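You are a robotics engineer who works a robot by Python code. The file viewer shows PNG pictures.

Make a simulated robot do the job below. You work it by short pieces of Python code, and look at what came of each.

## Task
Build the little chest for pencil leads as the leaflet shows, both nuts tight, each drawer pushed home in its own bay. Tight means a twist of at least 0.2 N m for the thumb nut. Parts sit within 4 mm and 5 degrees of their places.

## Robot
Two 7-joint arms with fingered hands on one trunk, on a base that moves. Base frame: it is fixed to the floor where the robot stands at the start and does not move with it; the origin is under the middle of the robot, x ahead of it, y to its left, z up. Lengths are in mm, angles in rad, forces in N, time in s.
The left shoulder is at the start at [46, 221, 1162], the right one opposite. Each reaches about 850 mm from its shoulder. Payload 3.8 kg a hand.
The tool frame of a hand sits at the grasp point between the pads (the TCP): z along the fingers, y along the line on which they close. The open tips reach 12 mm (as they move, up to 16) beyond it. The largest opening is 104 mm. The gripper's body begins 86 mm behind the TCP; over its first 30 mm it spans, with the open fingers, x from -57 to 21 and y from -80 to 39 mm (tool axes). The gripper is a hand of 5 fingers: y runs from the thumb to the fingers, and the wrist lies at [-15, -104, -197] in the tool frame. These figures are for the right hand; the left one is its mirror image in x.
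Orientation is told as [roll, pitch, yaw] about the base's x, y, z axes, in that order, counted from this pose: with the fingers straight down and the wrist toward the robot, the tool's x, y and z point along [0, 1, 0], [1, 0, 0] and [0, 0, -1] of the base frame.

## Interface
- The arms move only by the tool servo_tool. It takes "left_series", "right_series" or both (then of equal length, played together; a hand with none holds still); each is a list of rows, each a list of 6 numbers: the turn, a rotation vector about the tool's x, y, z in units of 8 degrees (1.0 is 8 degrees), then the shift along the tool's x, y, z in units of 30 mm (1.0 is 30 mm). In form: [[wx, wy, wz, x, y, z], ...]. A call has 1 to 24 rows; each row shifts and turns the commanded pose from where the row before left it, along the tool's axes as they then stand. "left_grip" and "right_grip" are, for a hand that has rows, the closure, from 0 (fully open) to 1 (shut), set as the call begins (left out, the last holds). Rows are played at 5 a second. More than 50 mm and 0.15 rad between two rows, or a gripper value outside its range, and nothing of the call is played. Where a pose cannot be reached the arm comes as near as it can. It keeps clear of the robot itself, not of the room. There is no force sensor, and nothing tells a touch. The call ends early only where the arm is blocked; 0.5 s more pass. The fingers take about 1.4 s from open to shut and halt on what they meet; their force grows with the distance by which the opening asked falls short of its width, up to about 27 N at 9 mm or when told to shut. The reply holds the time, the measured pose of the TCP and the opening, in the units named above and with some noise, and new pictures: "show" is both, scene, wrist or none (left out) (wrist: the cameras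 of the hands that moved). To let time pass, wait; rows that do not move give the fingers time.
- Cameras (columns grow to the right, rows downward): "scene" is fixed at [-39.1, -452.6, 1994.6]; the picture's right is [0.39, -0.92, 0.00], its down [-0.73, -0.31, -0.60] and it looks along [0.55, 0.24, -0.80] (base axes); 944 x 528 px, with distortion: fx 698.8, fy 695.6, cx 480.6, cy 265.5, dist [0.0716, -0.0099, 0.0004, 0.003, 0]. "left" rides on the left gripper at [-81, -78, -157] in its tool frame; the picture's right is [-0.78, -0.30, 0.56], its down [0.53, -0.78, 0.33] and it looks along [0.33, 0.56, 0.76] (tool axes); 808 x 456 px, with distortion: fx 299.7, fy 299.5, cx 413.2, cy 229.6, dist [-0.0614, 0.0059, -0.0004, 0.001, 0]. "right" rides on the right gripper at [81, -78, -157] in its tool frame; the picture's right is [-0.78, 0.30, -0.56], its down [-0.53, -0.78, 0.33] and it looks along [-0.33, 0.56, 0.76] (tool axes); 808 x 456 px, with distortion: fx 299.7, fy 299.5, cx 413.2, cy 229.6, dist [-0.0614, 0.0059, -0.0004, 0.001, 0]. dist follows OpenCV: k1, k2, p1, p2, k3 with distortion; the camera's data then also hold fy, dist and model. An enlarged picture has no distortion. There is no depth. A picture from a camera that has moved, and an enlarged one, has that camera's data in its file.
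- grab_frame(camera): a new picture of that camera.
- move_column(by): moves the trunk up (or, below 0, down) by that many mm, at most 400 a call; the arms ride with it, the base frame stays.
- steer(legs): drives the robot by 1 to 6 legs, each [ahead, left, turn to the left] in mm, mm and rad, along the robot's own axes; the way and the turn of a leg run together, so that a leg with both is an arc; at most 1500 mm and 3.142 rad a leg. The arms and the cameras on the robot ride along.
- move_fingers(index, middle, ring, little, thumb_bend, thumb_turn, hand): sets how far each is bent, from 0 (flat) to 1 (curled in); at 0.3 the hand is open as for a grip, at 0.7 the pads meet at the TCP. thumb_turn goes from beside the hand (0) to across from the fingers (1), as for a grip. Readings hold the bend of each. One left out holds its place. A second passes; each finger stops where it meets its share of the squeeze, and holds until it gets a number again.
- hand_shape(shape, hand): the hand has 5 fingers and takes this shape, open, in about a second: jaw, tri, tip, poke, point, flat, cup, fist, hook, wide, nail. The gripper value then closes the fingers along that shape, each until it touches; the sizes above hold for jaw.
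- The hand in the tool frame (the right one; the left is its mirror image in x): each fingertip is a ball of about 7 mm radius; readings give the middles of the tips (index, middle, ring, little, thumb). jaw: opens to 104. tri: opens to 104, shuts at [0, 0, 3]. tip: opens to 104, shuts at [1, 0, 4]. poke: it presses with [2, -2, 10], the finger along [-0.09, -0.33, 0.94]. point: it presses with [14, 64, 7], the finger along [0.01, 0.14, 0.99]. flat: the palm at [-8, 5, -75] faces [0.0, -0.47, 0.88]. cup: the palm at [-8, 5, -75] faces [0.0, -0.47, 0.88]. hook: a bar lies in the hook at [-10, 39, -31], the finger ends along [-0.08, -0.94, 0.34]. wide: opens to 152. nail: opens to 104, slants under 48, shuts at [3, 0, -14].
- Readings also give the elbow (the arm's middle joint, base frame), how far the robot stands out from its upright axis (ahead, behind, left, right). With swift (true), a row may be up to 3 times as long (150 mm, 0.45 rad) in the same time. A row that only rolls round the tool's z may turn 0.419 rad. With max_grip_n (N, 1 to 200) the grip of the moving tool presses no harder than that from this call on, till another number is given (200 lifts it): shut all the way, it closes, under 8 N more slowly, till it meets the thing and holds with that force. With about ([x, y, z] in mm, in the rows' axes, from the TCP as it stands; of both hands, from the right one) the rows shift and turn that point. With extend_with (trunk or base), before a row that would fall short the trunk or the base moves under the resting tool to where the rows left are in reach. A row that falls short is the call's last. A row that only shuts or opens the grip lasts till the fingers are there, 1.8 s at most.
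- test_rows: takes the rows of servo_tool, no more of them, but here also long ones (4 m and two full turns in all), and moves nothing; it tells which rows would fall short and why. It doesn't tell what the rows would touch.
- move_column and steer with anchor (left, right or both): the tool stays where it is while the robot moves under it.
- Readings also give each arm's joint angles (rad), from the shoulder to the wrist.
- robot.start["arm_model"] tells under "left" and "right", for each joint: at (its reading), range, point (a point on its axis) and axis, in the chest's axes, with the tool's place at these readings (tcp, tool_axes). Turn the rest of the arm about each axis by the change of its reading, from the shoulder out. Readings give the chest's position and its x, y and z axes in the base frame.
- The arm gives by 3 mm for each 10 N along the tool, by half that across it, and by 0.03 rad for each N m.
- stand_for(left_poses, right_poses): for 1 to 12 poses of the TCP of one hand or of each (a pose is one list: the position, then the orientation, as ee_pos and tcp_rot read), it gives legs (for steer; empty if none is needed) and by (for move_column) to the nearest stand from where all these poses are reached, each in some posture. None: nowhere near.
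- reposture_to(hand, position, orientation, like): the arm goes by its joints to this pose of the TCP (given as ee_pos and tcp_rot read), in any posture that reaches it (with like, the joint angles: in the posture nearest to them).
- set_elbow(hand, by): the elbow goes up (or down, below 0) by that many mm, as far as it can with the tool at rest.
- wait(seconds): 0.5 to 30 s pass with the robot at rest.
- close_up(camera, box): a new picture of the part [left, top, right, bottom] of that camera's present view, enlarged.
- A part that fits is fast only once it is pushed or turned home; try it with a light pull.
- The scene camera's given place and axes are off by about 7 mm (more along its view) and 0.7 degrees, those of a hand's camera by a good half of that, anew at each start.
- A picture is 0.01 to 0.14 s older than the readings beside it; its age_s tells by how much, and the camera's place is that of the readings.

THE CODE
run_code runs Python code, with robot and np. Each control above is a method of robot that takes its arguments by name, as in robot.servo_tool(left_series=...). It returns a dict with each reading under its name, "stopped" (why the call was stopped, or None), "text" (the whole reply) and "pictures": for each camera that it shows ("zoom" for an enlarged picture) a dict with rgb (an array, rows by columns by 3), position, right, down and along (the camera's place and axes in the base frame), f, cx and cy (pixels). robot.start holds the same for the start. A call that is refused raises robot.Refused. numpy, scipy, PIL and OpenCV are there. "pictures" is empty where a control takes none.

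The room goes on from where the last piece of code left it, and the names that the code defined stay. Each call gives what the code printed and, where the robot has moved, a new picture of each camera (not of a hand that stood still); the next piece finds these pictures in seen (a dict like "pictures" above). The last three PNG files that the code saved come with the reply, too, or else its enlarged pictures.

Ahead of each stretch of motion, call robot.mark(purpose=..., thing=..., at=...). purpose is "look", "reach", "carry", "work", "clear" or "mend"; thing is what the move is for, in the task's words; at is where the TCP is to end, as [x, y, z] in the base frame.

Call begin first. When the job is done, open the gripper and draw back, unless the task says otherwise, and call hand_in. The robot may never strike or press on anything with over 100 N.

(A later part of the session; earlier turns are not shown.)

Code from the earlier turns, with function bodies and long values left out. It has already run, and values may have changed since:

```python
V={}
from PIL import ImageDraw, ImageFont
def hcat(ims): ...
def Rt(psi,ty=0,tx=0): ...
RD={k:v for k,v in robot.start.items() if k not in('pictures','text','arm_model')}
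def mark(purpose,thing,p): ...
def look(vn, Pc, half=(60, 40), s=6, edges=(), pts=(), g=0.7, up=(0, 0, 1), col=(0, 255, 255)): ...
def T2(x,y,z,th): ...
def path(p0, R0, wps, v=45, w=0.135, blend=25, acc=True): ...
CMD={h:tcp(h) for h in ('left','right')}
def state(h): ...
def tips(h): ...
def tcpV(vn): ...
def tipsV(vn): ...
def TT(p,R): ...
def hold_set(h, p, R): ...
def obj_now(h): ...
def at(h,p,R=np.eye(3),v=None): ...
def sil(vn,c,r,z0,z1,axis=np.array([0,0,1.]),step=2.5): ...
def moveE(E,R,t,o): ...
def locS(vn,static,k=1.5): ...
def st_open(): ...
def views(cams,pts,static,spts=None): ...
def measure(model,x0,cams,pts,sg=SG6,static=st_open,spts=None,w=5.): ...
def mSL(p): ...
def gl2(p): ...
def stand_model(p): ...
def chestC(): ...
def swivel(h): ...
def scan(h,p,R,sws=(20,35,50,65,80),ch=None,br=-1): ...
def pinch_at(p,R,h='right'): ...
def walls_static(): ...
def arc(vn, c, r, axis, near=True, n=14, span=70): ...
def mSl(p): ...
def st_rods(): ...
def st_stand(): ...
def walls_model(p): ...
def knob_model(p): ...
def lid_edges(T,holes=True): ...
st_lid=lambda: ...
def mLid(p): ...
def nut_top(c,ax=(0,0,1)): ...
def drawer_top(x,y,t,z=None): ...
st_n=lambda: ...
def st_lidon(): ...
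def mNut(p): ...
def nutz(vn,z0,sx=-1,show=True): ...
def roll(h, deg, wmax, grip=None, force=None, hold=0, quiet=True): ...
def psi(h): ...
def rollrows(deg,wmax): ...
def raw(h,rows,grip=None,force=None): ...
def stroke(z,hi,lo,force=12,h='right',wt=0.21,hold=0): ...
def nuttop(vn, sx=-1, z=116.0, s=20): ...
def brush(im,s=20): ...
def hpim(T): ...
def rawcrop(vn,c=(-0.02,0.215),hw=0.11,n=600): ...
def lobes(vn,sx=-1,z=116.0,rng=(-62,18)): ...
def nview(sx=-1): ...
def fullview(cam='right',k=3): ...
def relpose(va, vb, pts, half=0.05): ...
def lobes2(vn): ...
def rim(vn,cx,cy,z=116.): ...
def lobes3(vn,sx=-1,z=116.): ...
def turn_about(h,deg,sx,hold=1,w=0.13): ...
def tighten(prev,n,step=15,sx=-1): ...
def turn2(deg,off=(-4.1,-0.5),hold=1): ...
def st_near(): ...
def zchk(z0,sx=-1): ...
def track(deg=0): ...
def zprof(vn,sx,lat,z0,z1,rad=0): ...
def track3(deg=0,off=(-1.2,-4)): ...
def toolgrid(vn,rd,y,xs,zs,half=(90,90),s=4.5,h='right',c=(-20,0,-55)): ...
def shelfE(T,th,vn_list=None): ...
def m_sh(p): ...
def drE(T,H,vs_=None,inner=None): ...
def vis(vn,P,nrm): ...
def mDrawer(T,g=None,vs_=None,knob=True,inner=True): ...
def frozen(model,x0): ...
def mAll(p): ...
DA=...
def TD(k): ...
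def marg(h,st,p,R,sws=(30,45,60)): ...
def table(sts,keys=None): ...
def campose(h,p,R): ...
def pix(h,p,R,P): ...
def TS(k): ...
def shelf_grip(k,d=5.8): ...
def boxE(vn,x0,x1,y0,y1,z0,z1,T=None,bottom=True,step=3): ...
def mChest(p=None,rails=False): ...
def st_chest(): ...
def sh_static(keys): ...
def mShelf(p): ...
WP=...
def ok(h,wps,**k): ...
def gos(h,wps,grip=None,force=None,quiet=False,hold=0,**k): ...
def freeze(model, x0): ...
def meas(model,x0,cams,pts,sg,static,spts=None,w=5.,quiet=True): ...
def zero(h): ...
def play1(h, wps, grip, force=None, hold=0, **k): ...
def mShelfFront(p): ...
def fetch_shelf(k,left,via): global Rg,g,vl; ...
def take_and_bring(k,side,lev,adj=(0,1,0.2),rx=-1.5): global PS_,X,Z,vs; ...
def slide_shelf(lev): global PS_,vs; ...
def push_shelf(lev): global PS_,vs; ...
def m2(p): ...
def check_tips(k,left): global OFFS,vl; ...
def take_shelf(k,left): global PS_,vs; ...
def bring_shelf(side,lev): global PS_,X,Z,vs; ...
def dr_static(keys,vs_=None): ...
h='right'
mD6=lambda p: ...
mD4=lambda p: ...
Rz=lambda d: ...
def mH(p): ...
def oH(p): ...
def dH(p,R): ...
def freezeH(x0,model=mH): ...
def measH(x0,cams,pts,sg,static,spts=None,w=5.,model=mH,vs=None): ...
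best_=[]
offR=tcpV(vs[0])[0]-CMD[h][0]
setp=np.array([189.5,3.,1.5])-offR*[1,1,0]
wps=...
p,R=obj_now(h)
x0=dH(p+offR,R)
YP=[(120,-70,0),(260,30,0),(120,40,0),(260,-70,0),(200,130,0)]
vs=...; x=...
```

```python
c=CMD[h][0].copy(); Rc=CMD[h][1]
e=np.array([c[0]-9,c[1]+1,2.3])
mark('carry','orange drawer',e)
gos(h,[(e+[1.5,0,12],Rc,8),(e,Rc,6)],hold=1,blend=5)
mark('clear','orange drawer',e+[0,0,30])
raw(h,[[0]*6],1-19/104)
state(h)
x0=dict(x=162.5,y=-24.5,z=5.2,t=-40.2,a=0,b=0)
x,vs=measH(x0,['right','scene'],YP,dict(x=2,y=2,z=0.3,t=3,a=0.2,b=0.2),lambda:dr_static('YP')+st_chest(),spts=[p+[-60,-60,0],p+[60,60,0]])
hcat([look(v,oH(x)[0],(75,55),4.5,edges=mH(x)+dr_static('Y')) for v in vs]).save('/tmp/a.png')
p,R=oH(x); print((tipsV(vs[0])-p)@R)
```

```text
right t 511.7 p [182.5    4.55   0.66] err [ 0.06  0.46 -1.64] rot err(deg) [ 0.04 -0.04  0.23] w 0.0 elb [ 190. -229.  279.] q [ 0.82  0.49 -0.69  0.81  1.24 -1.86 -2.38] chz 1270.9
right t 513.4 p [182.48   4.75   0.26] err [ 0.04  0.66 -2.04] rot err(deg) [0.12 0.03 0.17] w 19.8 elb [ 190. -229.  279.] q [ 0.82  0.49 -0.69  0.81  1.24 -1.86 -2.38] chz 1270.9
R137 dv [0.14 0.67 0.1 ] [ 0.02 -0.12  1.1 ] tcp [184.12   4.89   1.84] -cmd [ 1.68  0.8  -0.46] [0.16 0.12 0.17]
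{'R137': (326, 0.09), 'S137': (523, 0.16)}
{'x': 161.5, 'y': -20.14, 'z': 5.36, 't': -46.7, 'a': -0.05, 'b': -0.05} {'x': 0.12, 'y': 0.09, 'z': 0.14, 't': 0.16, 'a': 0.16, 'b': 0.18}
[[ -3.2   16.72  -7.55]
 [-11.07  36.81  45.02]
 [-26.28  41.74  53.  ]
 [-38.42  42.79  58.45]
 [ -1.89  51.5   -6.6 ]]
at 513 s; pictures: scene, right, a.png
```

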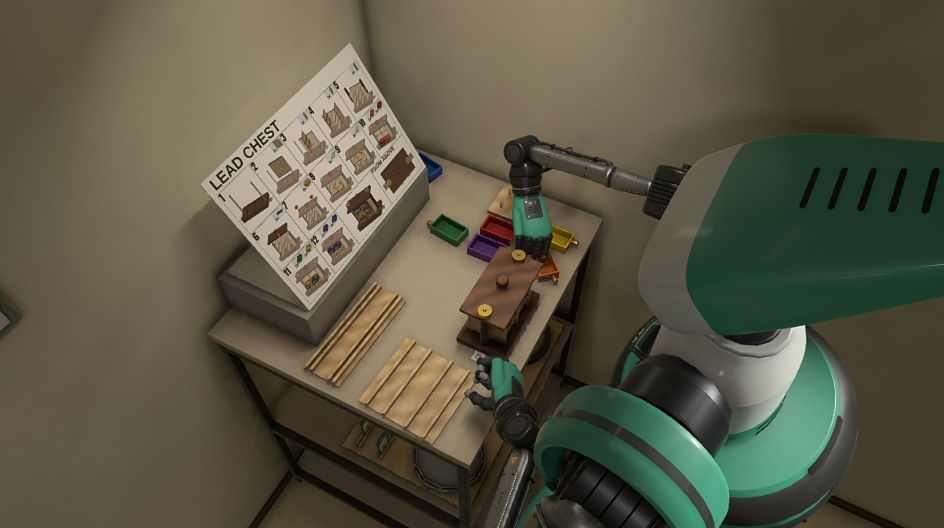

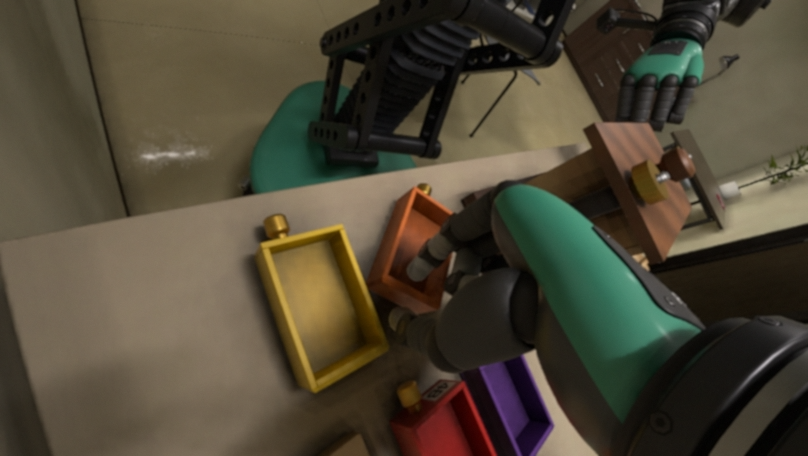

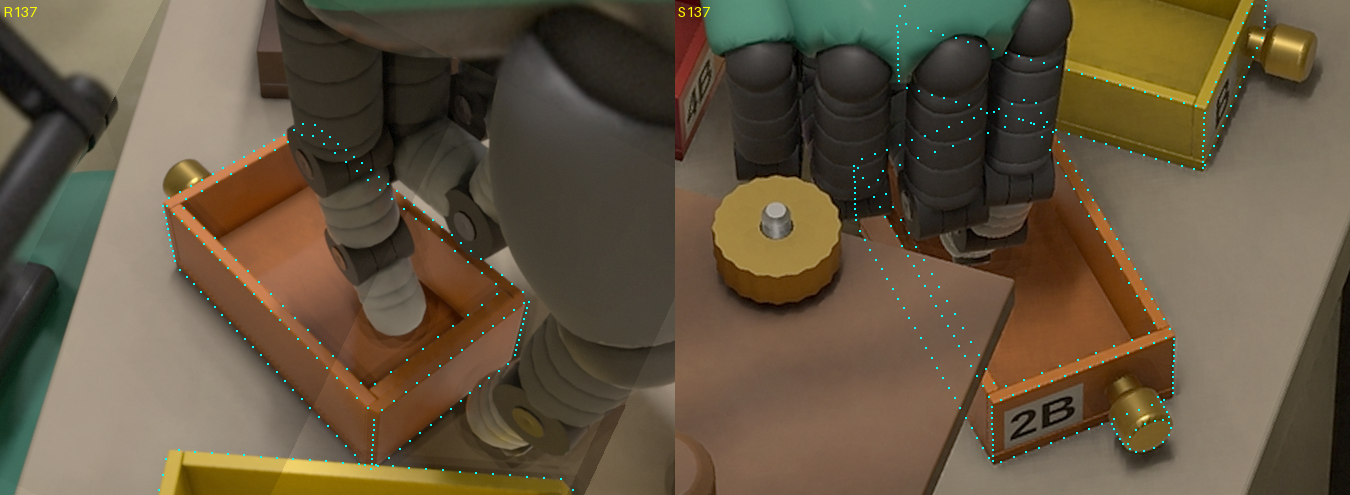

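```python
DA.update(Ox=x['x'],Oy=x['y'],Ot=x['t']); offR=tcpV(vs[0])[0]-CMD[h][0]
vs2=views(['scene','left'],[(130,-60,0),(240,60,180),(240,-60,0),(130,60,180)],st_chest)
print(tips(h))
def handS(op,hh='right'):
    # spheres (x,y,z,r) in the tool frame, shape tip
    S=[]; a=op/2+7
    def chain(pts,rs):
        for (p,q,r0,r1) in zip(pts[:-1],pts[1:],rs[:-1],rs[1:]):
            for f in np.linspace(0,1,5): S.append(np.r_[np.array(p)*(1-f)+np.array(q)*f,r0*(1-f)+r1*f])
    chain([(10,27,-78),(7,22+a*0.5,-37),(3+a*0.03,12+a*0.8,-14),(1+a*0.08,a,4)],[11.5,10,9,7.5])
    chain([(-9,29,-75),(-9,22,-29),(-8,-2,-33),(-8,-4,-52)],[11.5,10,9,7.5])
    chain([(-28,27,-78),(-27,19,-35),(-26,-4,-40),(-25,-7,-59)],[11.5,10,9,7.5])
    chain([(-46,23,-85),(-43,14,-45),(-39,-6,-48),(-36,-8,-65)],[11.5,10,9,7.5])
    chain([(0,-35,-90),(0,-22-a*0.45,-48),(0,-8-a*0.9,-18),(0,-a,2)],[18,13,10,7.5])
    for xx in (5,-15,-40): chain([(xx,18,-88),(xx*0.7-5,-25,-120),(-15,-65,-155)],[16,20,26])
    chain([(-15,-65,-155),(-15,-104,-197)],[28,38])
    S=np.array(S)
    if hh=='left': S[:,0]*=-1
    return S
def drawS(vn,S,p,R,Pc,half,s):
    im=look(vn,Pc,half,s); D=ImageDraw.Draw(im); L=V[vn]['last']; Rv=np.array([L['right'],L['down'],L['along']])
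    for q in S:
        c=Rv@(p+R@q[:3]-L['position']); u=c[:2]/c[2]*L['f']+[L['cx'],L['cy']]; r=q[3]/c[2]*L['f']; D.ellipse([u[0]-r,u[1]-r,u[0]+r,u[1]+r],outline=(0,255,255))
    return im
pt,Rt_=tcpV(vs[0])
hcat([drawS(vs2[0],handS(19.8),pt,Rt_,pt+[0,0,60],(80,70),4.5),look(vs2[0],pt+[0,0,60],(80,70),4.5)]).save('/tmp/a.png')
```

```text
search score 0.401  shift [-0.4   0.44 -1.12  0.01 -0.09 -0.01]
{'L138': (328, 0.11)}
L138 dv [ 0.06 -0.75  0.76] [-0.17 -0.07  0.73] tcp [-184.78  -39.29   51.13] -cmd [ 0.22 -1.29 -0.87] [ 0.46 -0.26  0.36]
[[  0.4  16.8   3.9]
 [ -8.8  -2.9 -48.6]
 [-24.3  -7.  -56.5]
 [-36.5  -7.4 -61.9]
 [ -0.2 -18.    3. ]]
at 513 s; pictures: a.png
```

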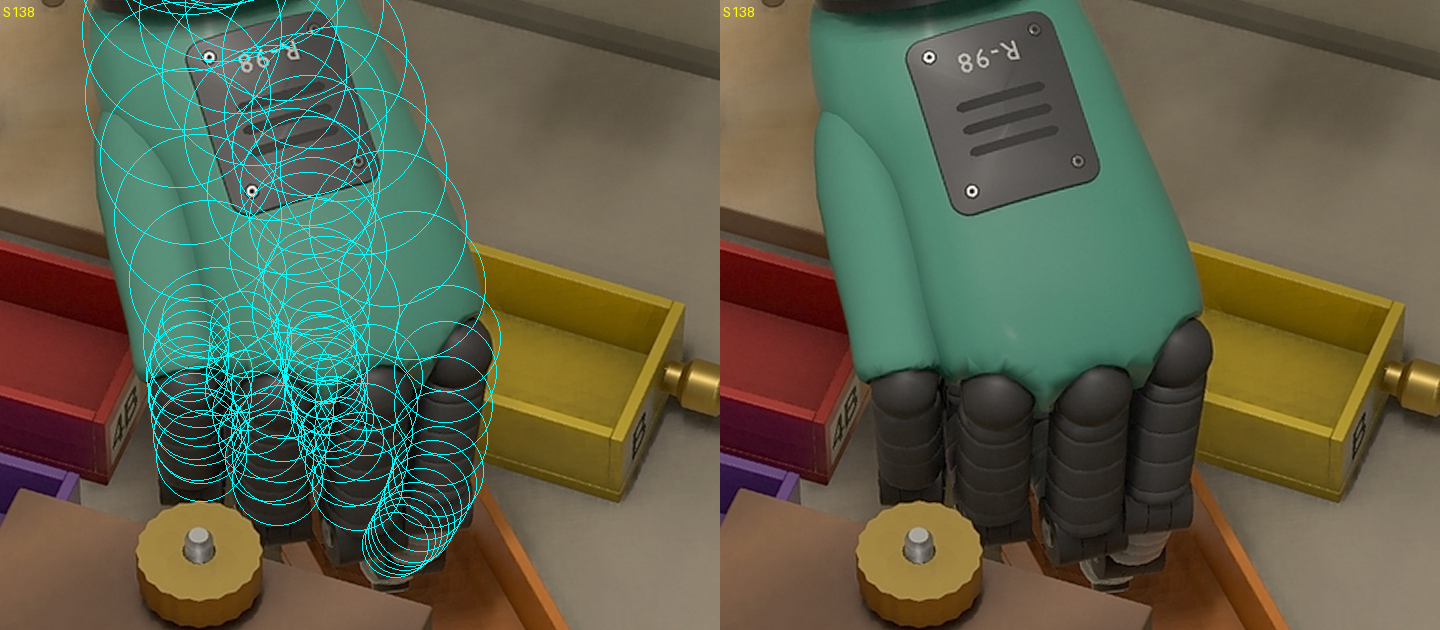

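```python
L=V[vs2[0]]['last']; Rv=np.array([L['right'],L['down'],L['along']])
def rayT(u,v):
    d=Rv.T@np.array([(u-L['cx'])/L['f'],(v-L['cy'])/L['f'],1]); return Rt_.T@(L['position']-pt),Rt_.T@d
for nm,uv in dict(iK=(468,350),mK=(372,395),rK=(278,402),lK=(186,398),iP=(440,513),mP=(367,540),rP=(277,525),lP=(192,488)).items():
    o_,d=rayT(*uv); print(nm,[ (o_+d*(y-o_[1])/d[1]).round() for y in (20,26,32)])
```

```text
iK [array([ 18.,  20., -63.]), array([ 15.,  26., -71.]), array([ 13.,  32., -79.])]
mK [array([ -5.,  20., -57.]), array([ -7.,  26., -65.]), array([-10.,  32., -73.])]
rK [array([-27.,  20., -64.]), array([-29.,  26., -72.]), array([-31.,  32., -80.])]
lK [array([-48.,  20., -74.]), array([-50.,  26., -82.]), array([-52.,  32., -90.])]
iP [array([12., 20., -7.]), array([  9.,  26., -16.]), array([  7.,  32., -24.])]
mP [array([-6., 20., -5.]), array([ -8.,  26., -14.]), array([-11.,  32., -22.])]
rP [array([-28.,  20., -21.]), array([-30.,  26., -29.]), array([-32.,  32., -37.])]
lP [array([-47.,  20., -43.]), array([-49.,  26., -51.]), array([-51.,  32., -59.])]
at 513 s; pictures: none, as the robot has not moved
```

```python
def handS(op,hh='right'):
    S=[]; a=op/2+7
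    def chain(pts,rs):
        for (p,q,r0,r1) in zip(pts[:-1],pts[1:],rs[:-1],rs[1:]):
            for f in np.linspace(0,1,7): S.append(np.r_[np.array(p)*(1-f)+np.array(q)*f,r0*(1-f)+r1*f])
    chain([(13,31,-77),(8,26+a*0.45,-29),(3+a*0.03,12+a*0.8,-10),(1+a*0.05,a,4)],[10,9.5,8.5,7.3])
    chain([(-10,32,-73),(-10,29,-25),(-9,2,-29),(-8,-3,-49)],[10,9.5,8.5,7.3])
    chain([(-30,29,-76),(-29,24,-32),(-26,-2,-36),(-25,-7,-57)],[10,9.5,8.5,7.3])
    chain([(-49,24,-80),(-46,19,-41),(-39,-4,-44),(-36,-8,-62)],[9.5,9,8.5,7.3])
    chain([(0,-35,-90),(0,-22-a*0.45,-48),(0,-8-a*0.9,-18),(0,-a,2)],[18,13,10,7.3])
    for xx in (8,-15,-43): chain([(xx,20,-88),(xx*0.7-5,-25,-120),(-15,-65,-155)],[14,19,26])
    chain([(-15,-65,-155),(-15,-104,-197)],[28,40])
    S=np.array(S)
    if hh=='left': S[:,0]*=-1
    return S
def boxd(P,lo,hi):
    d=np.maximum(np.array(lo)-P,P-np.array(hi)); return np.where((d<0).all(1),d.max(1),np.linalg.norm(np.maximum(d,0),axis=1))
OBS=dict(lid=((-82.9,-45.8,95),(82.9,45.8,103)),body=((-53,-37,0),(53,42,95)),base=((-83.7,-47.7,-18),(83.7,47.7,0)),brk=((-106,-12,-18),(106,12,-12)),
  sleeve=((58,-9,0),(76,9,95)),nut=((50,-17,103),(84,17,126)),table=((-500,-86,-60),(354,500,-17.8)),wall=((354,-900,-900),(400,900,900)),pegs=((245,55,-18),(335,150,-8)))
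def clear_(p,R,op,hh='right',keys=None,drs=''):
    S=handS(op,hh); P=np.array(p,float)+S[:,:3]@R.T; out={}
    for k,(lo,hi) in OBS.items():
        if keys is None or k in keys: out[k]=float((boxd(P,lo,hi)-S[:,3]).min())
    for k in drs:
        Q=(P-[DA[k+'x'],DA[k+'y'],5.2])@Rz(DA[k+'t']); out[k]=float((np.minimum(boxd(Q,(-22.05,-37.1,-23),(22.05,37.1,0)),boxd(Q,(3,-52.2,-17.2),(15,-37,-5.3)))-S[:,3]).min())
    return out
def mn(d,n=1): return ' '.join('%s %.0f'%(k,v) for k,v in sorted(d.items(),key=lambda t:t[1])[:n])
T=TD('O')
for sk in (0,5,10,14):
    for tl in (30,36,44,52,58):
        Rg=Rt(180+DA['Ot']+sk,-tl); g=pinch_at(T(0,-30+sk*0.3,-9),Rg)
        print(sk,tl,'|',' | '.join(mn(clear_(g+[0,0,dz],Rg,56,keys=('lid','body','base','sleeve','nut','brk')),1) for dz in (0,8,16,24)))
```

```text
0 30 | brk 4 | lid 6 | lid 4 | lid 2
0 36 | brk 4 | lid 3 | lid 1 | lid 0
0 44 | brk 4 | lid 5 | lid 3 | lid 2
0 52 | base 2 | lid 1 | lid 1 | lid -4
0 58 | base -1 | lid 2 | lid 1 | lid 1
5 30 | brk 4 | lid 8 | lid 8 | lid 5
5 36 | brk 4 | lid 6 | lid 5 | lid 1
5 44 | brk 4 | lid 8 | lid 4 | lid 4
5 52 | base 2 | lid 5 | lid 4 | lid -0
5 58 | base -1 | lid 6 | lid 5 | lid 4
10 30 | brk 4 | brk 10 | lid 9 | lid 6
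10 36 | brk 4 | lid 10 | lid 8 | lid 3
10 44 | brk 4 | lid 10 | lid 6 | lid 6
10 52 | base 3 | lid 9 | lid 7 | lid 4
10 58 | base -0 | base 7 | lid 9 | lid 8
14 30 | brk 5 | brk 11 | lid 10 | lid 7
14 36 | brk 5 | brk 10 | lid 10 | lid 5
14 44 | brk 4 | brk 10 | lid 8 | lid 8
14 52 | base 3 | base 10 | lid 10 | lid 7
14 58 | base 0 | base 7 | lid 13 | lid 11
at 513 s; pictures: none, as the robot has not moved
```

```python
Tq=T2(164.6,-34.9,5.2,-35.7)
for sk in (0,):
    for tl in (44,48,52,56):
        Rg=Rt(180-35.7+sk,-tl); g=pinch_at(Tq(0,-30+sk*0.3,-9),Rg)
        print(sk,tl,'|',' | '.join(mn(clear_(g+[0,0,dz],Rg,56),2) for dz in (0,8,16,24)))
e=np.array([182,-6,2.3])-offR*[1,1,0]
print(ok(h,[(e,Rt(231))]),scan(h,e,Rt(231)),swivel(h))
```

```text
0 44 | table 5 base 11 | table 13 base 16 | table 21 lid 22 | lid 21 base 28
0 48 | table 5 base 10 | table 13 base 15 | base 21 table 21 | lid 22 base 27
0 52 | table 5 base 9 | table 13 base 14 | base 19 table 21 | lid 24 base 26
0 56 | table 5 base 8 | base 13 table 13 | base 18 table 21 | base 25 lid 27
True 20: m-0.09 j6 X143 Z247 | 35: m-0.02 j6 X166 Z258 | 50: m0.07 j6 X188 Z275 | 65: m0.17 j6 X204 Z295 | 80: m0.27 j6 X216 Z318 50.0
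at 513 s; pictures: scene
```

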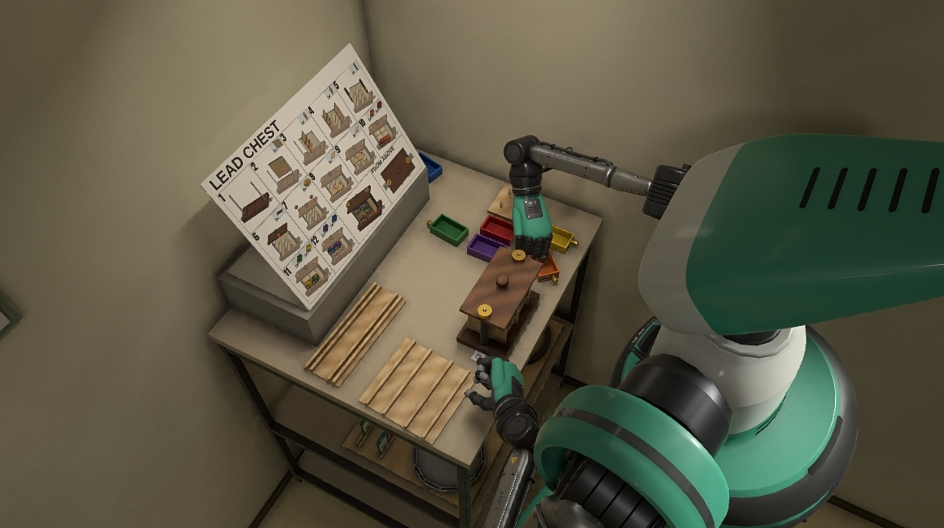

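```python
mark('mend','orange drawer',e)
raw(h,[[0]*6],1,15)
gos(h,[(e+[0,0,0.7],Rt(231),6)],hold=2,w=0.07)
x0=dict(x=166,y=-36,z=5.2,t=-33,a=0,b=0)
p=np.array([166,-36,5.])
x,vs=measH(x0,['right','scene'],YP,dict(x=2.5,y=2.5,z=0.6,t=3.5,a=1,b=0.5),lambda:dr_static('YP')+st_chest(),spts=[p+[-60,-60,0],p+[60,60,0]])
hcat([look(v,oH(x)[0],(75,55),4.5,edges=mH(x)+dr_static('Y')) for v in vs]).save('/tmp/a.png')
p,R=oH(x); print((tipsV(vs[0])-p)@R)
```

```text
right t 516.4 p [180.76  -5.71   2.36] err [ 0.38  0.97 -0.64] rot err(deg) [0.02 0.21 0.29] w 1.1 elb [ 194. -234.  282.] q [ 0.82  0.5  -0.74  0.86  1.21 -1.92 -2.5 ] chz 1270.9
R139 dv [-0.82  1.81 -1.23] [ 0.1  -0.21  0.56] tcp [182.18  -5.71   2.62] -cmd [ 1.8   0.97 -0.38] [-0.11  0.08  0.45]
{'R139': (358, 0.09), 'S139': (567, 0.14)}
{'x': 167.77, 'y': -36.97, 'z': 6.33, 't': -29.67, 'a': 1.56, 'b': 0.06} {'x': 0.11, 'y': 0.1, 'z': 0.14, 't': 0.16, 'a': 0.24, 'b': 0.26}
[[ -2.05  28.23  -8.81]
 [-11.05  40.1   54.36]
 [-26.93  44.89  60.41]
 [-37.96  47.67  65.32]
 [ -1.97  43.66  -7.06]]
at 516 s; pictures: scene, right, a.png
```

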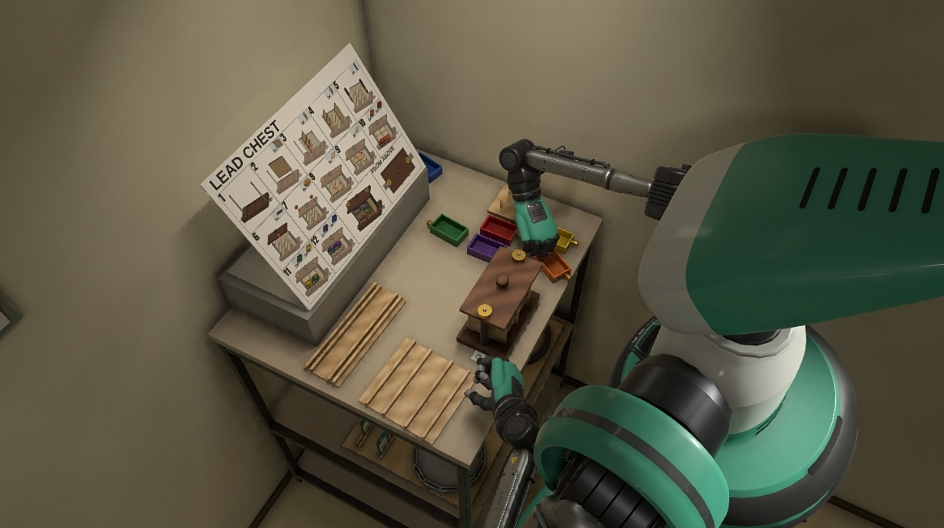

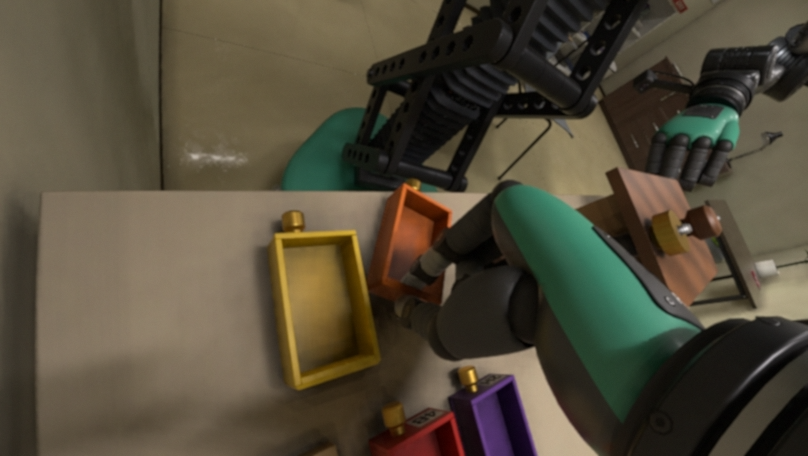

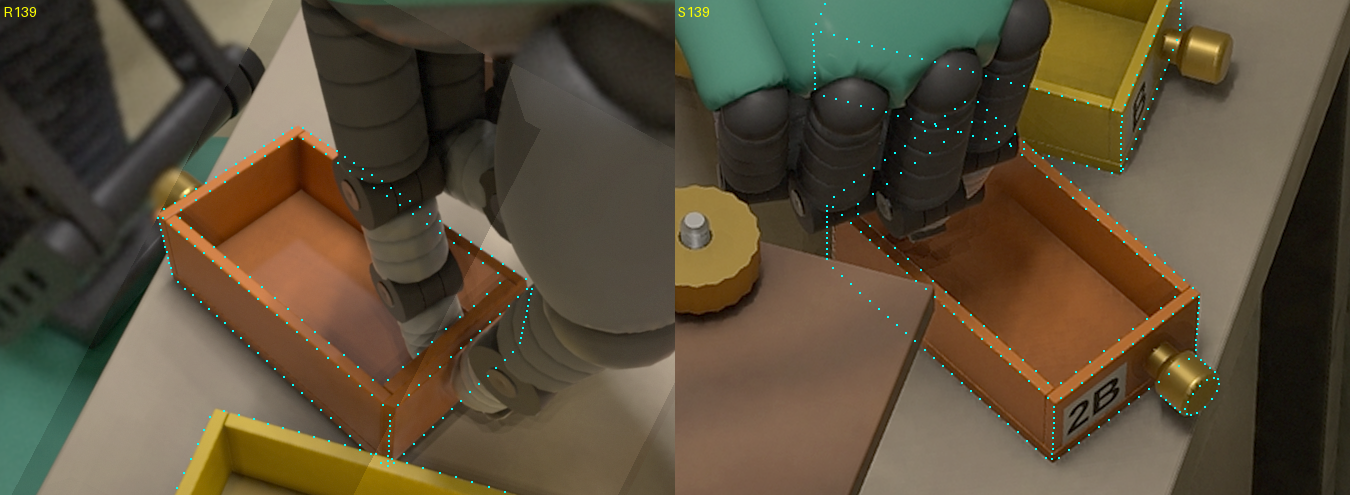

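```python
mark('clear','orange drawer',CMD[h][0]+[0,0,28])
raw(h,[[0,0,0,0,0,1.2/30]],None)
raw(h,[[0]*6],1-19/104)
x0=dict(x=165.5,y=-35.5,z=5.2,t=-34,a=0,b=0)
x,vs=measH(x0,['right','scene'],YP,dict(x=2.5,y=2.5,z=0.3,t=3.5,a=0.2,b=0.2),lambda:dr_static('YP')+st_chest(),spts=[p+[-60,-60,0],p+[60,60,0]])
hcat([look(v,oH(x)[0],(75,55),4.5,edges=mH(x)+dr_static('Y')) for v in vs]).save('/tmp/a.png')
p,R=oH(x); print((tipsV(vs[0])-p)@R)
DA.update(Ox=x['x'],Oy=x['y'],Ot=x['t']); offR=tcpV(vs[0])[0]-CMD[h][0]
```

```text
R140 dv [-0.35  0.71 -0.23] [ 0.12 -0.14  0.96] tcp [182.2   -5.78   0.93] -cmd [ 1.82  0.89 -0.87] [0.07 0.14 0.28]
{'R140': (358, 0.08), 'S140': (562, 0.14)}
{'x': 167.54, 'y': -35.94, 'z': 5.21, 't': -30.86, 'a': 0.02, 'b': -0.04} {'x': 0.1, 'y': 0.09, 'z': 0.13, 't': 0.16, 'a': 0.15, 'b': 0.17}
[[ -4.52  16.03  -8.66]
 [-11.8   38.6   45.96]
 [-26.91  44.53  52.91]
 [-37.84  45.65  58.55]
 [ -0.45  52.01  -7.89]]
at 518 s; pictures: scene, right, a.png
```

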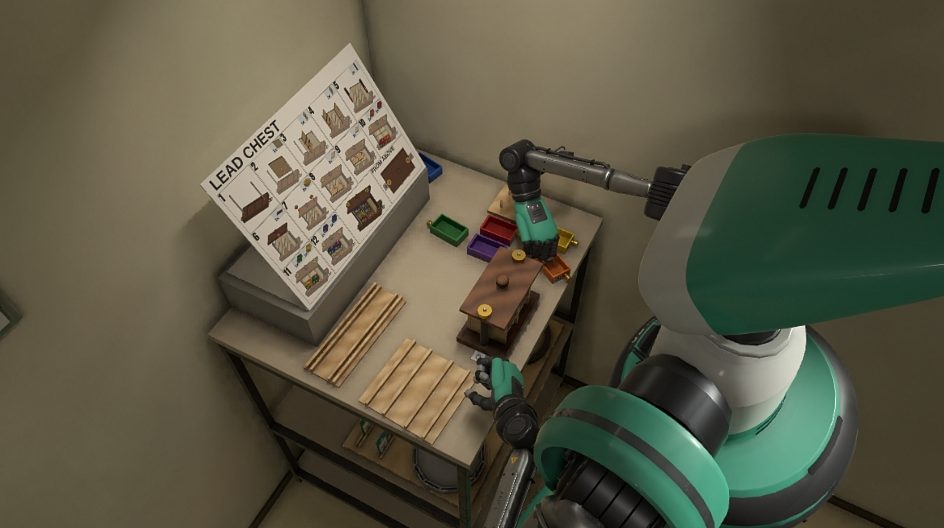

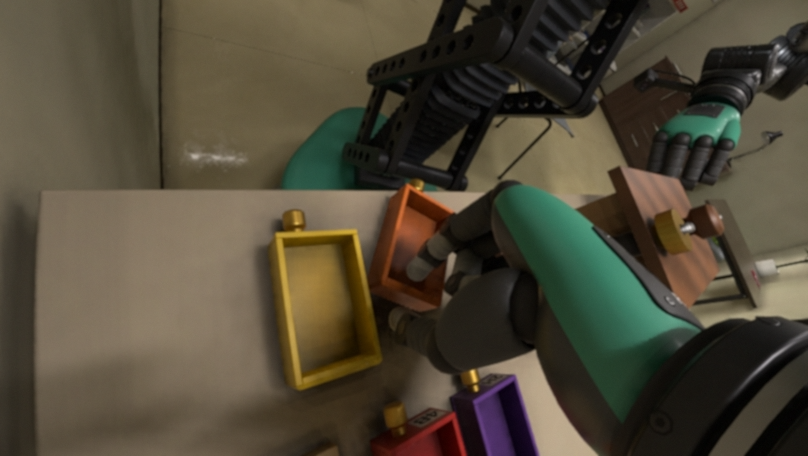

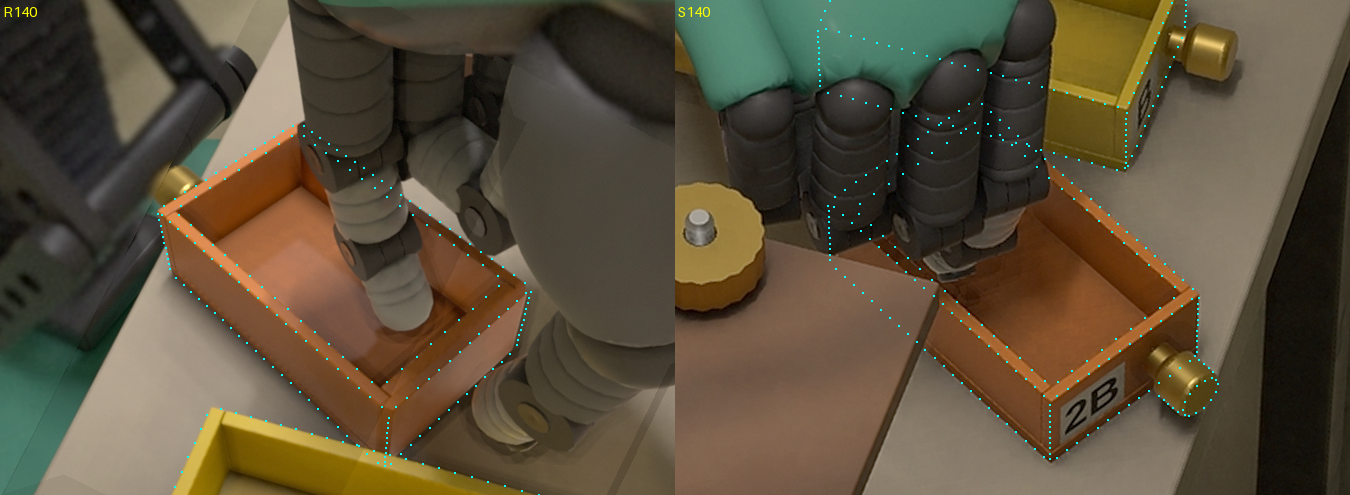

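```python
def pathclear(hh,wps,op,drs='',keys=None,**k):
    ps=path(*CMD[hh],wps,**k); best={}
    for i,(p_,R_) in enumerate(ps):
        for kk,v in clear_(p_,R_,op,hh,keys,drs).items():
            if kk not in best or v<best[kk]: best[kk]=v
    return '%d rows; '%len(ps)+mn(best,4)
T=TD('O'); Rg=Rt(180+DA['Ot'],-52); g=pinch_at(T(0,-26,-9),Rg); gO2=g.copy()
c=CMD[h][0].copy(); Rc=CMD[h][1]
w1=[(c+[0,0,26],Rc,20)]
w2=[(np.array([172,-30,40.]),Rt(190,-22)),(g+[0,0,26]-offR,Rg)]
print(ok(h,w1+w2),pathclear(h,w1+w2,58,'Y'), mn(clear_(g,Rg,58,drs='OY'),4))
gos(h,w1)
mark('reach','orange drawer',g)
print(pathclear(h,w2,58,'YO'))
gos(h,w2,grip=1-58/104,hold=2)
vs=views(['right'],YP,lambda:dr_static('YO')+st_chest()); vn=vs[0]
o=T(0,0,0); print((tipsV(vn)-o)@Rz(DA['Ot']))
look(vn,T(0,-15,0),(70,55),6,edges=mDrawer(T),pts=list(tipsV(vn)[[0,4]])).save('/tmp/a.png')
```

```text
True 16 rows; Y 7 table 22 lid 30 wall 31 table 5 O 6 base 16 brk 26
right t 519.2 p [181.22  -6.57  26.06] err [ 0.84  0.1  -1.74] rot err(deg) [0.11 0.13 0.29] w 20.7 elb [ 206. -239.  290.] q [ 0.84  0.57 -0.81  0.96  1.31 -1.93 -2.43] chz 1270.7
14 rows; O 12 Y 17 lid 30 wall 31
right t 522.5 p [151.57 -60.63  25.56] err [ 0.84  0.37 -0.28] rot err(deg) [ 0.17 -0.1   0.49] w 57.6 elb [ 179. -556.  252.] q [-0.61  0.65  0.02  2.09  0.92 -0.34 -1.58] chz 1271.1
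search score 0.253  shift [-0.75  0.65 -0.1   0.02  0.06  0.06]
{'R141': (245, 0.09)}
R141 dv [ 0.72 -0.75 -0.12] [ 0.13 -0.87 -0.66] tcp [151.62 -62.07  24.04] -cmd [ 0.89 -1.07 -1.81] [ 0.05 -0.06  0.31]
[[-36.48 -27.7   16.28]
 [  3.79 -61.84  54.86]
 [  6.86 -58.27  72.12]
 [  8.55 -56.77  85.91]
 [ 36.42 -27.64  16.7 ]]
at 523 s; pictures: scene, right, a.png
```

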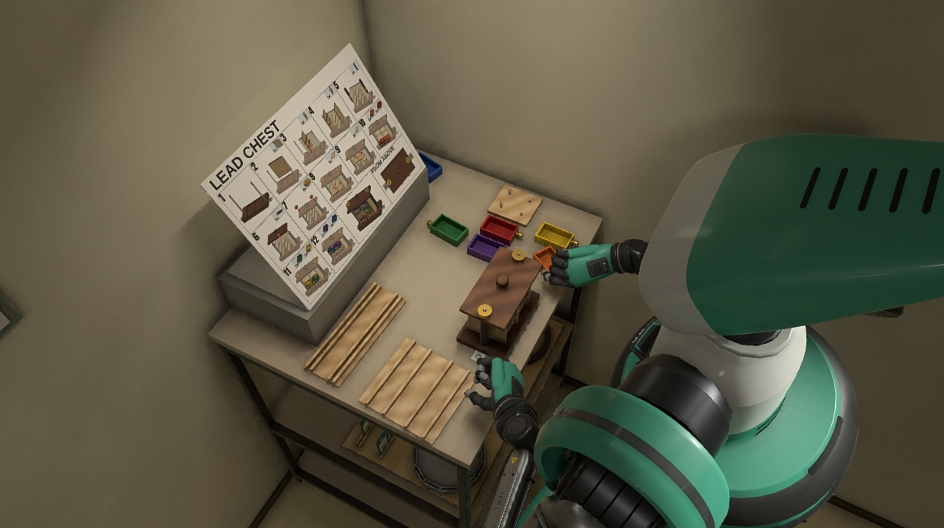

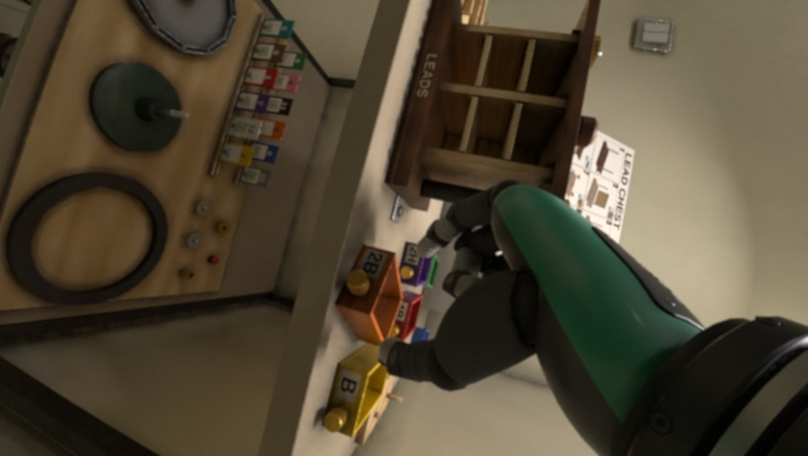

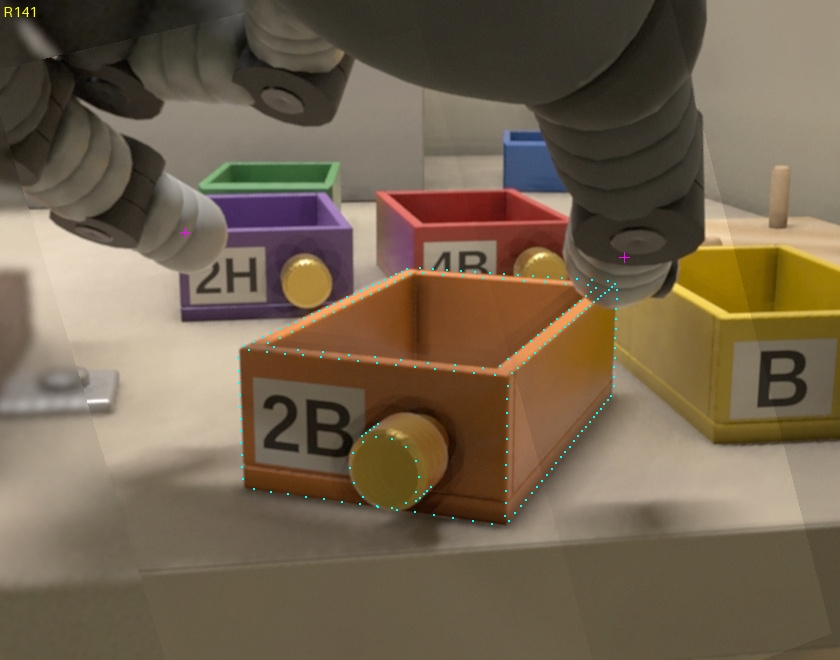

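```python
offR=tcpV(vn)[0]-CMD[h][0]
g2=CMD[h][0]+Rz(DA['Ot'])@[0,1.4,-25.4]
mark('reach','orange drawer',g2)
gos(h,[(g2+[0,0,8],Rg,18),(g2,Rg,9)],hold=1)
raw(h,[[0]*6],1,22)
print(tips(h),RD['right_gripper_width'])
hold_set(h,np.array([DA['Ox'],DA['Oy'],5.2])-offR,Rz(DA['Ot']))
c1=CMD[h][0]+[0,0,20]
mark('carry','orange drawer',c1)
gos(h,[(CMD[h][0]+[0,0,6],Rg,8),(c1,Rg,14)],hold=2)
p,R=obj_now(h); x0=dH(p+offR,R)
x,vs=measH(x0,['right','scene'],YP,dict(x=2,y=2,z=3,t=2.5,a=5,b=2),lambda:dr_static('Y')+st_chest(),spts=[p+[-60,-60,0],p+[60,60,0]])
hcat([look(v,oH(x)[0],(70,55),5,edges=mH(x)) for v in vs]).save('/tmp/a.png')
p,R=oH(x); print((tipsV(vs[0])-p)@R)
```

```text
right t 523.5 p [152.07 -60.7   -0.74] err [ 0.63 -0.89 -1.18] rot err(deg) [ 0.09 -0.12  0.43] w 57.6 elb [ 185. -547.  246.] q [-0.57  0.68 -0.05  2.    0.96 -0.26 -1.61] chz 1271.1
[[ -0.5  25.9   4.2]
 [ -7.9  -2.9 -51.9]
 [-25.7  -7.1 -60.4]
 [-36.2  -6.4 -64.8]
 [  1.1 -27.3   2.5]] 36.4
right t 526.2 p [152.24 -60.28  18.86] err [ 0.8  -0.48 -1.58] rot err(deg) [ 0.09 -0.12  0.43] w 35.8 elb [ 183. -555.  248.] q [-0.6   0.67  0.    2.07  0.92 -0.32 -1.57] chz 1271.0
R142 dv [ 0.14 -0.64 -0.63] [-0.35  0.23 -0.03] tcp [153.04 -59.17  18.19] -cmd [ 1.59  0.63 -2.25] [ 0.07 -0.1   0.44]
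{'R142': (298, 0.1), 'S142': (424, 0.14)}
{'x': 166.68, 'y': -36.58, 'z': 26.47, 't': -31.62, 'a': -0.62, 'b': 0.27} {'x': 0.19, 'y': 0.16, 'z': 0.2, 't': 0.19, 'a': 0.16, 'b': 0.25}
[[-25.67 -23.41 -10.81]
 [  2.8  -67.54  33.31]
 [  5.99 -62.73  50.96]
 [  5.38 -60.87  63.98]
 [ 27.24 -23.29 -10.64]]
at 526 s; pictures: scene, right, a.png
```

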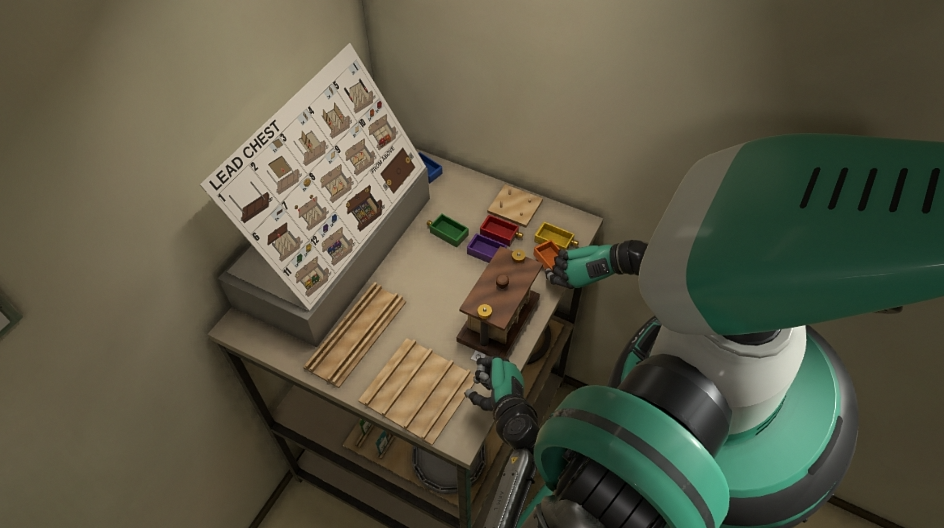

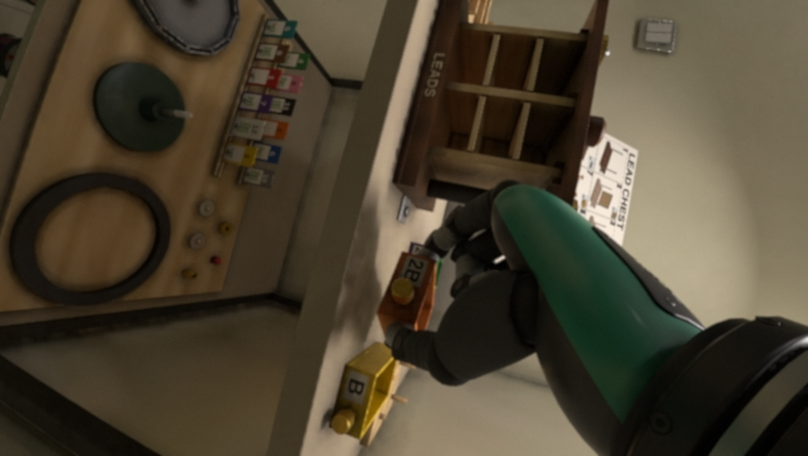

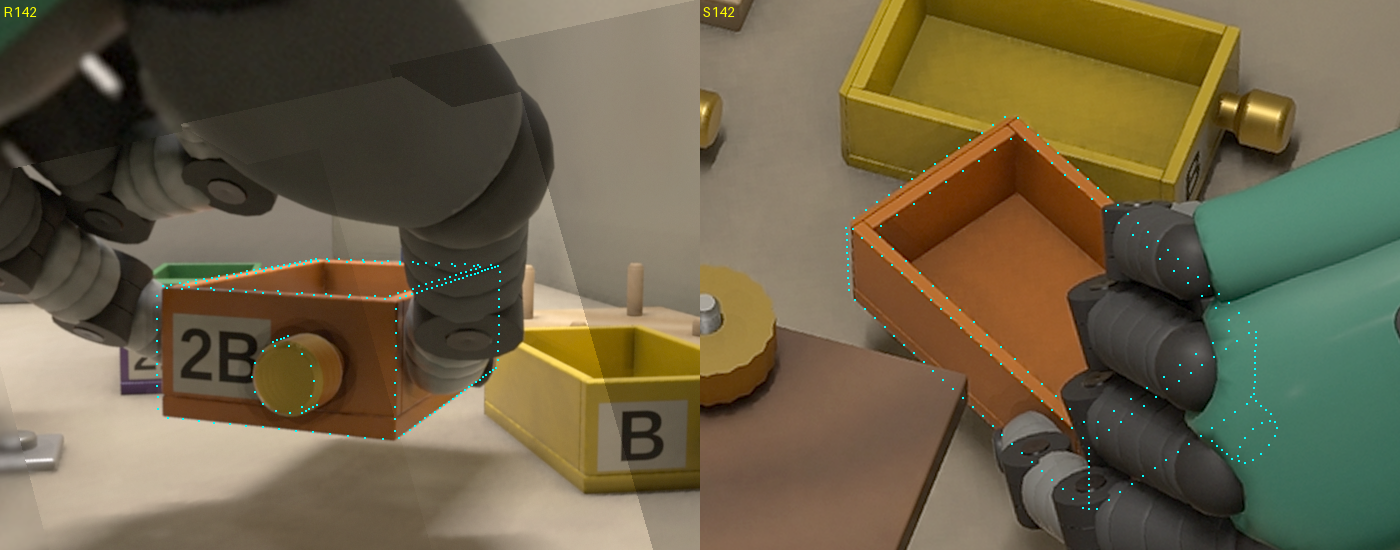

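```python
offR=tcpV(vs[0])[0]-CMD[h][0]; hold_set(h,p-offR,R)
def atC(p,R=np.eye(3),v=None): return at(h,np.array(p,float)-offR,R,v)
wps=[atC((138,-80,30),Rz(-20)),atC((65,-100,28),Rz(-3)),atC((25.7,-90,24.6),np.eye(3),25)]
print(pathclear(h,wps,40,'Y'),scan(h,*wps[-1][:2]))
mark('carry','orange drawer',wps[-1][0]+[0,42,0])
gos(h,wps,hold=3)
def meas_bay(k=1.0,sg=None):
    global offR
    p,R=obj_now(h); x0=dH(p+offR,R)
    x,vs=measH(x0,['right','left','scene'],list(WP)+[p+[-30,-55,-25],p+[30,-55,5]],sg or dict(x=1.5,y=1.5,z=2,t=1.5,a=2,b=1.5),st_chest,spts=[p+[-60,-60,0],p+[60,60,0]])
    vh=[v for v in vs if v[0]==h[0].upper()][0]
    offR=tcpV(vh)[0]-CMD[h][0]; p,R=oH(x); hold_set(h,p-offR,R)
    Tq=TT(p,R); print('back bottom L',Tq(-22.05,37.1,-23),'R',Tq(22.05,37.1,-23),'back top',Tq(0,37.1,0),'front top',Tq(0,-37.1,0))
    print('tips',((tipsV(vh)-p)@R)[[0,4]].round(1).tolist(),'w',RD[h+'_gripper_width'])
    hcat([look(v,p+[0,15,-10],(60,50),4,edges=mH(x)+st_chest()) for v in vs]).save('/tmp/a.png'); return x,vs
x,vs=meas_bay()
```

```text
7 rows; table 27 base 32 lid 38 brk 49 20: m0.36 j4 X30 Z209 | 35: m0.36 j4 X94 Z226 | 50: m0.36 j4 X157 Z249 | 65: m0.36 j4 X213 Z278 | 80: m0.36 j4 X260 Z310
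STOPPED stopped in row 5 (right hand): the arm was blocked; the commanded pose is now the measured one
NOTE ['stopped in row 5 (right hand): the arm was blocked; the commanded pose is now the measured one']
right t 527.6 p [ 102.76 -113.42   20.06] err [78.27  3.54  1.78] rot err(deg) [  0.03  -0.13 -13.65] w 35.3 elb [ 296. -494.  367.] q [-0.64  1.3  -0.33  2.13  1.16  0.15 -1.57] chz 1271.0
R143 dv [-0.13 -0.52 -0.04] [-0.47 -1.31  0.02] tcp [ 102.13 -113.97   19.87] -cmd [77.63  2.98  1.58] [  0.02  -0.19 -13.58]
L143 dv [ 0.04 -0.6   0.8 ] [-0.19  0.27  0.13] tcp [-184.25  -39.2    51.15] -cmd [ 0.75 -1.2  -0.85] [ 0.46 -0.26  0.24]
{'R143': (413, 0.14), 'L143': (553, 0.1), 'S143': (507, 0.22)}
{'x': 26.38, 'y': -90.69, 'z': 26.66, 't': -0.03, 'a': 2.61, 'b': 4.33} {'x': 0.18, 'y': 0.12, 'z': 0.12, 't': 0.25, 'a': 0.17, 'b': 0.27}
back bottom L [  2.74 -52.61   7.1 ] R [ 46.71 -52.55   3.77] back top [ 26.46 -53.63  28.35] front top [  26.3  -127.75   24.97]
tips [[51.8, -14.3, -4.6], [103.0, -26.8, 0.1]] w 35.3
at 528 s; pictures: scene, right, a.png
```

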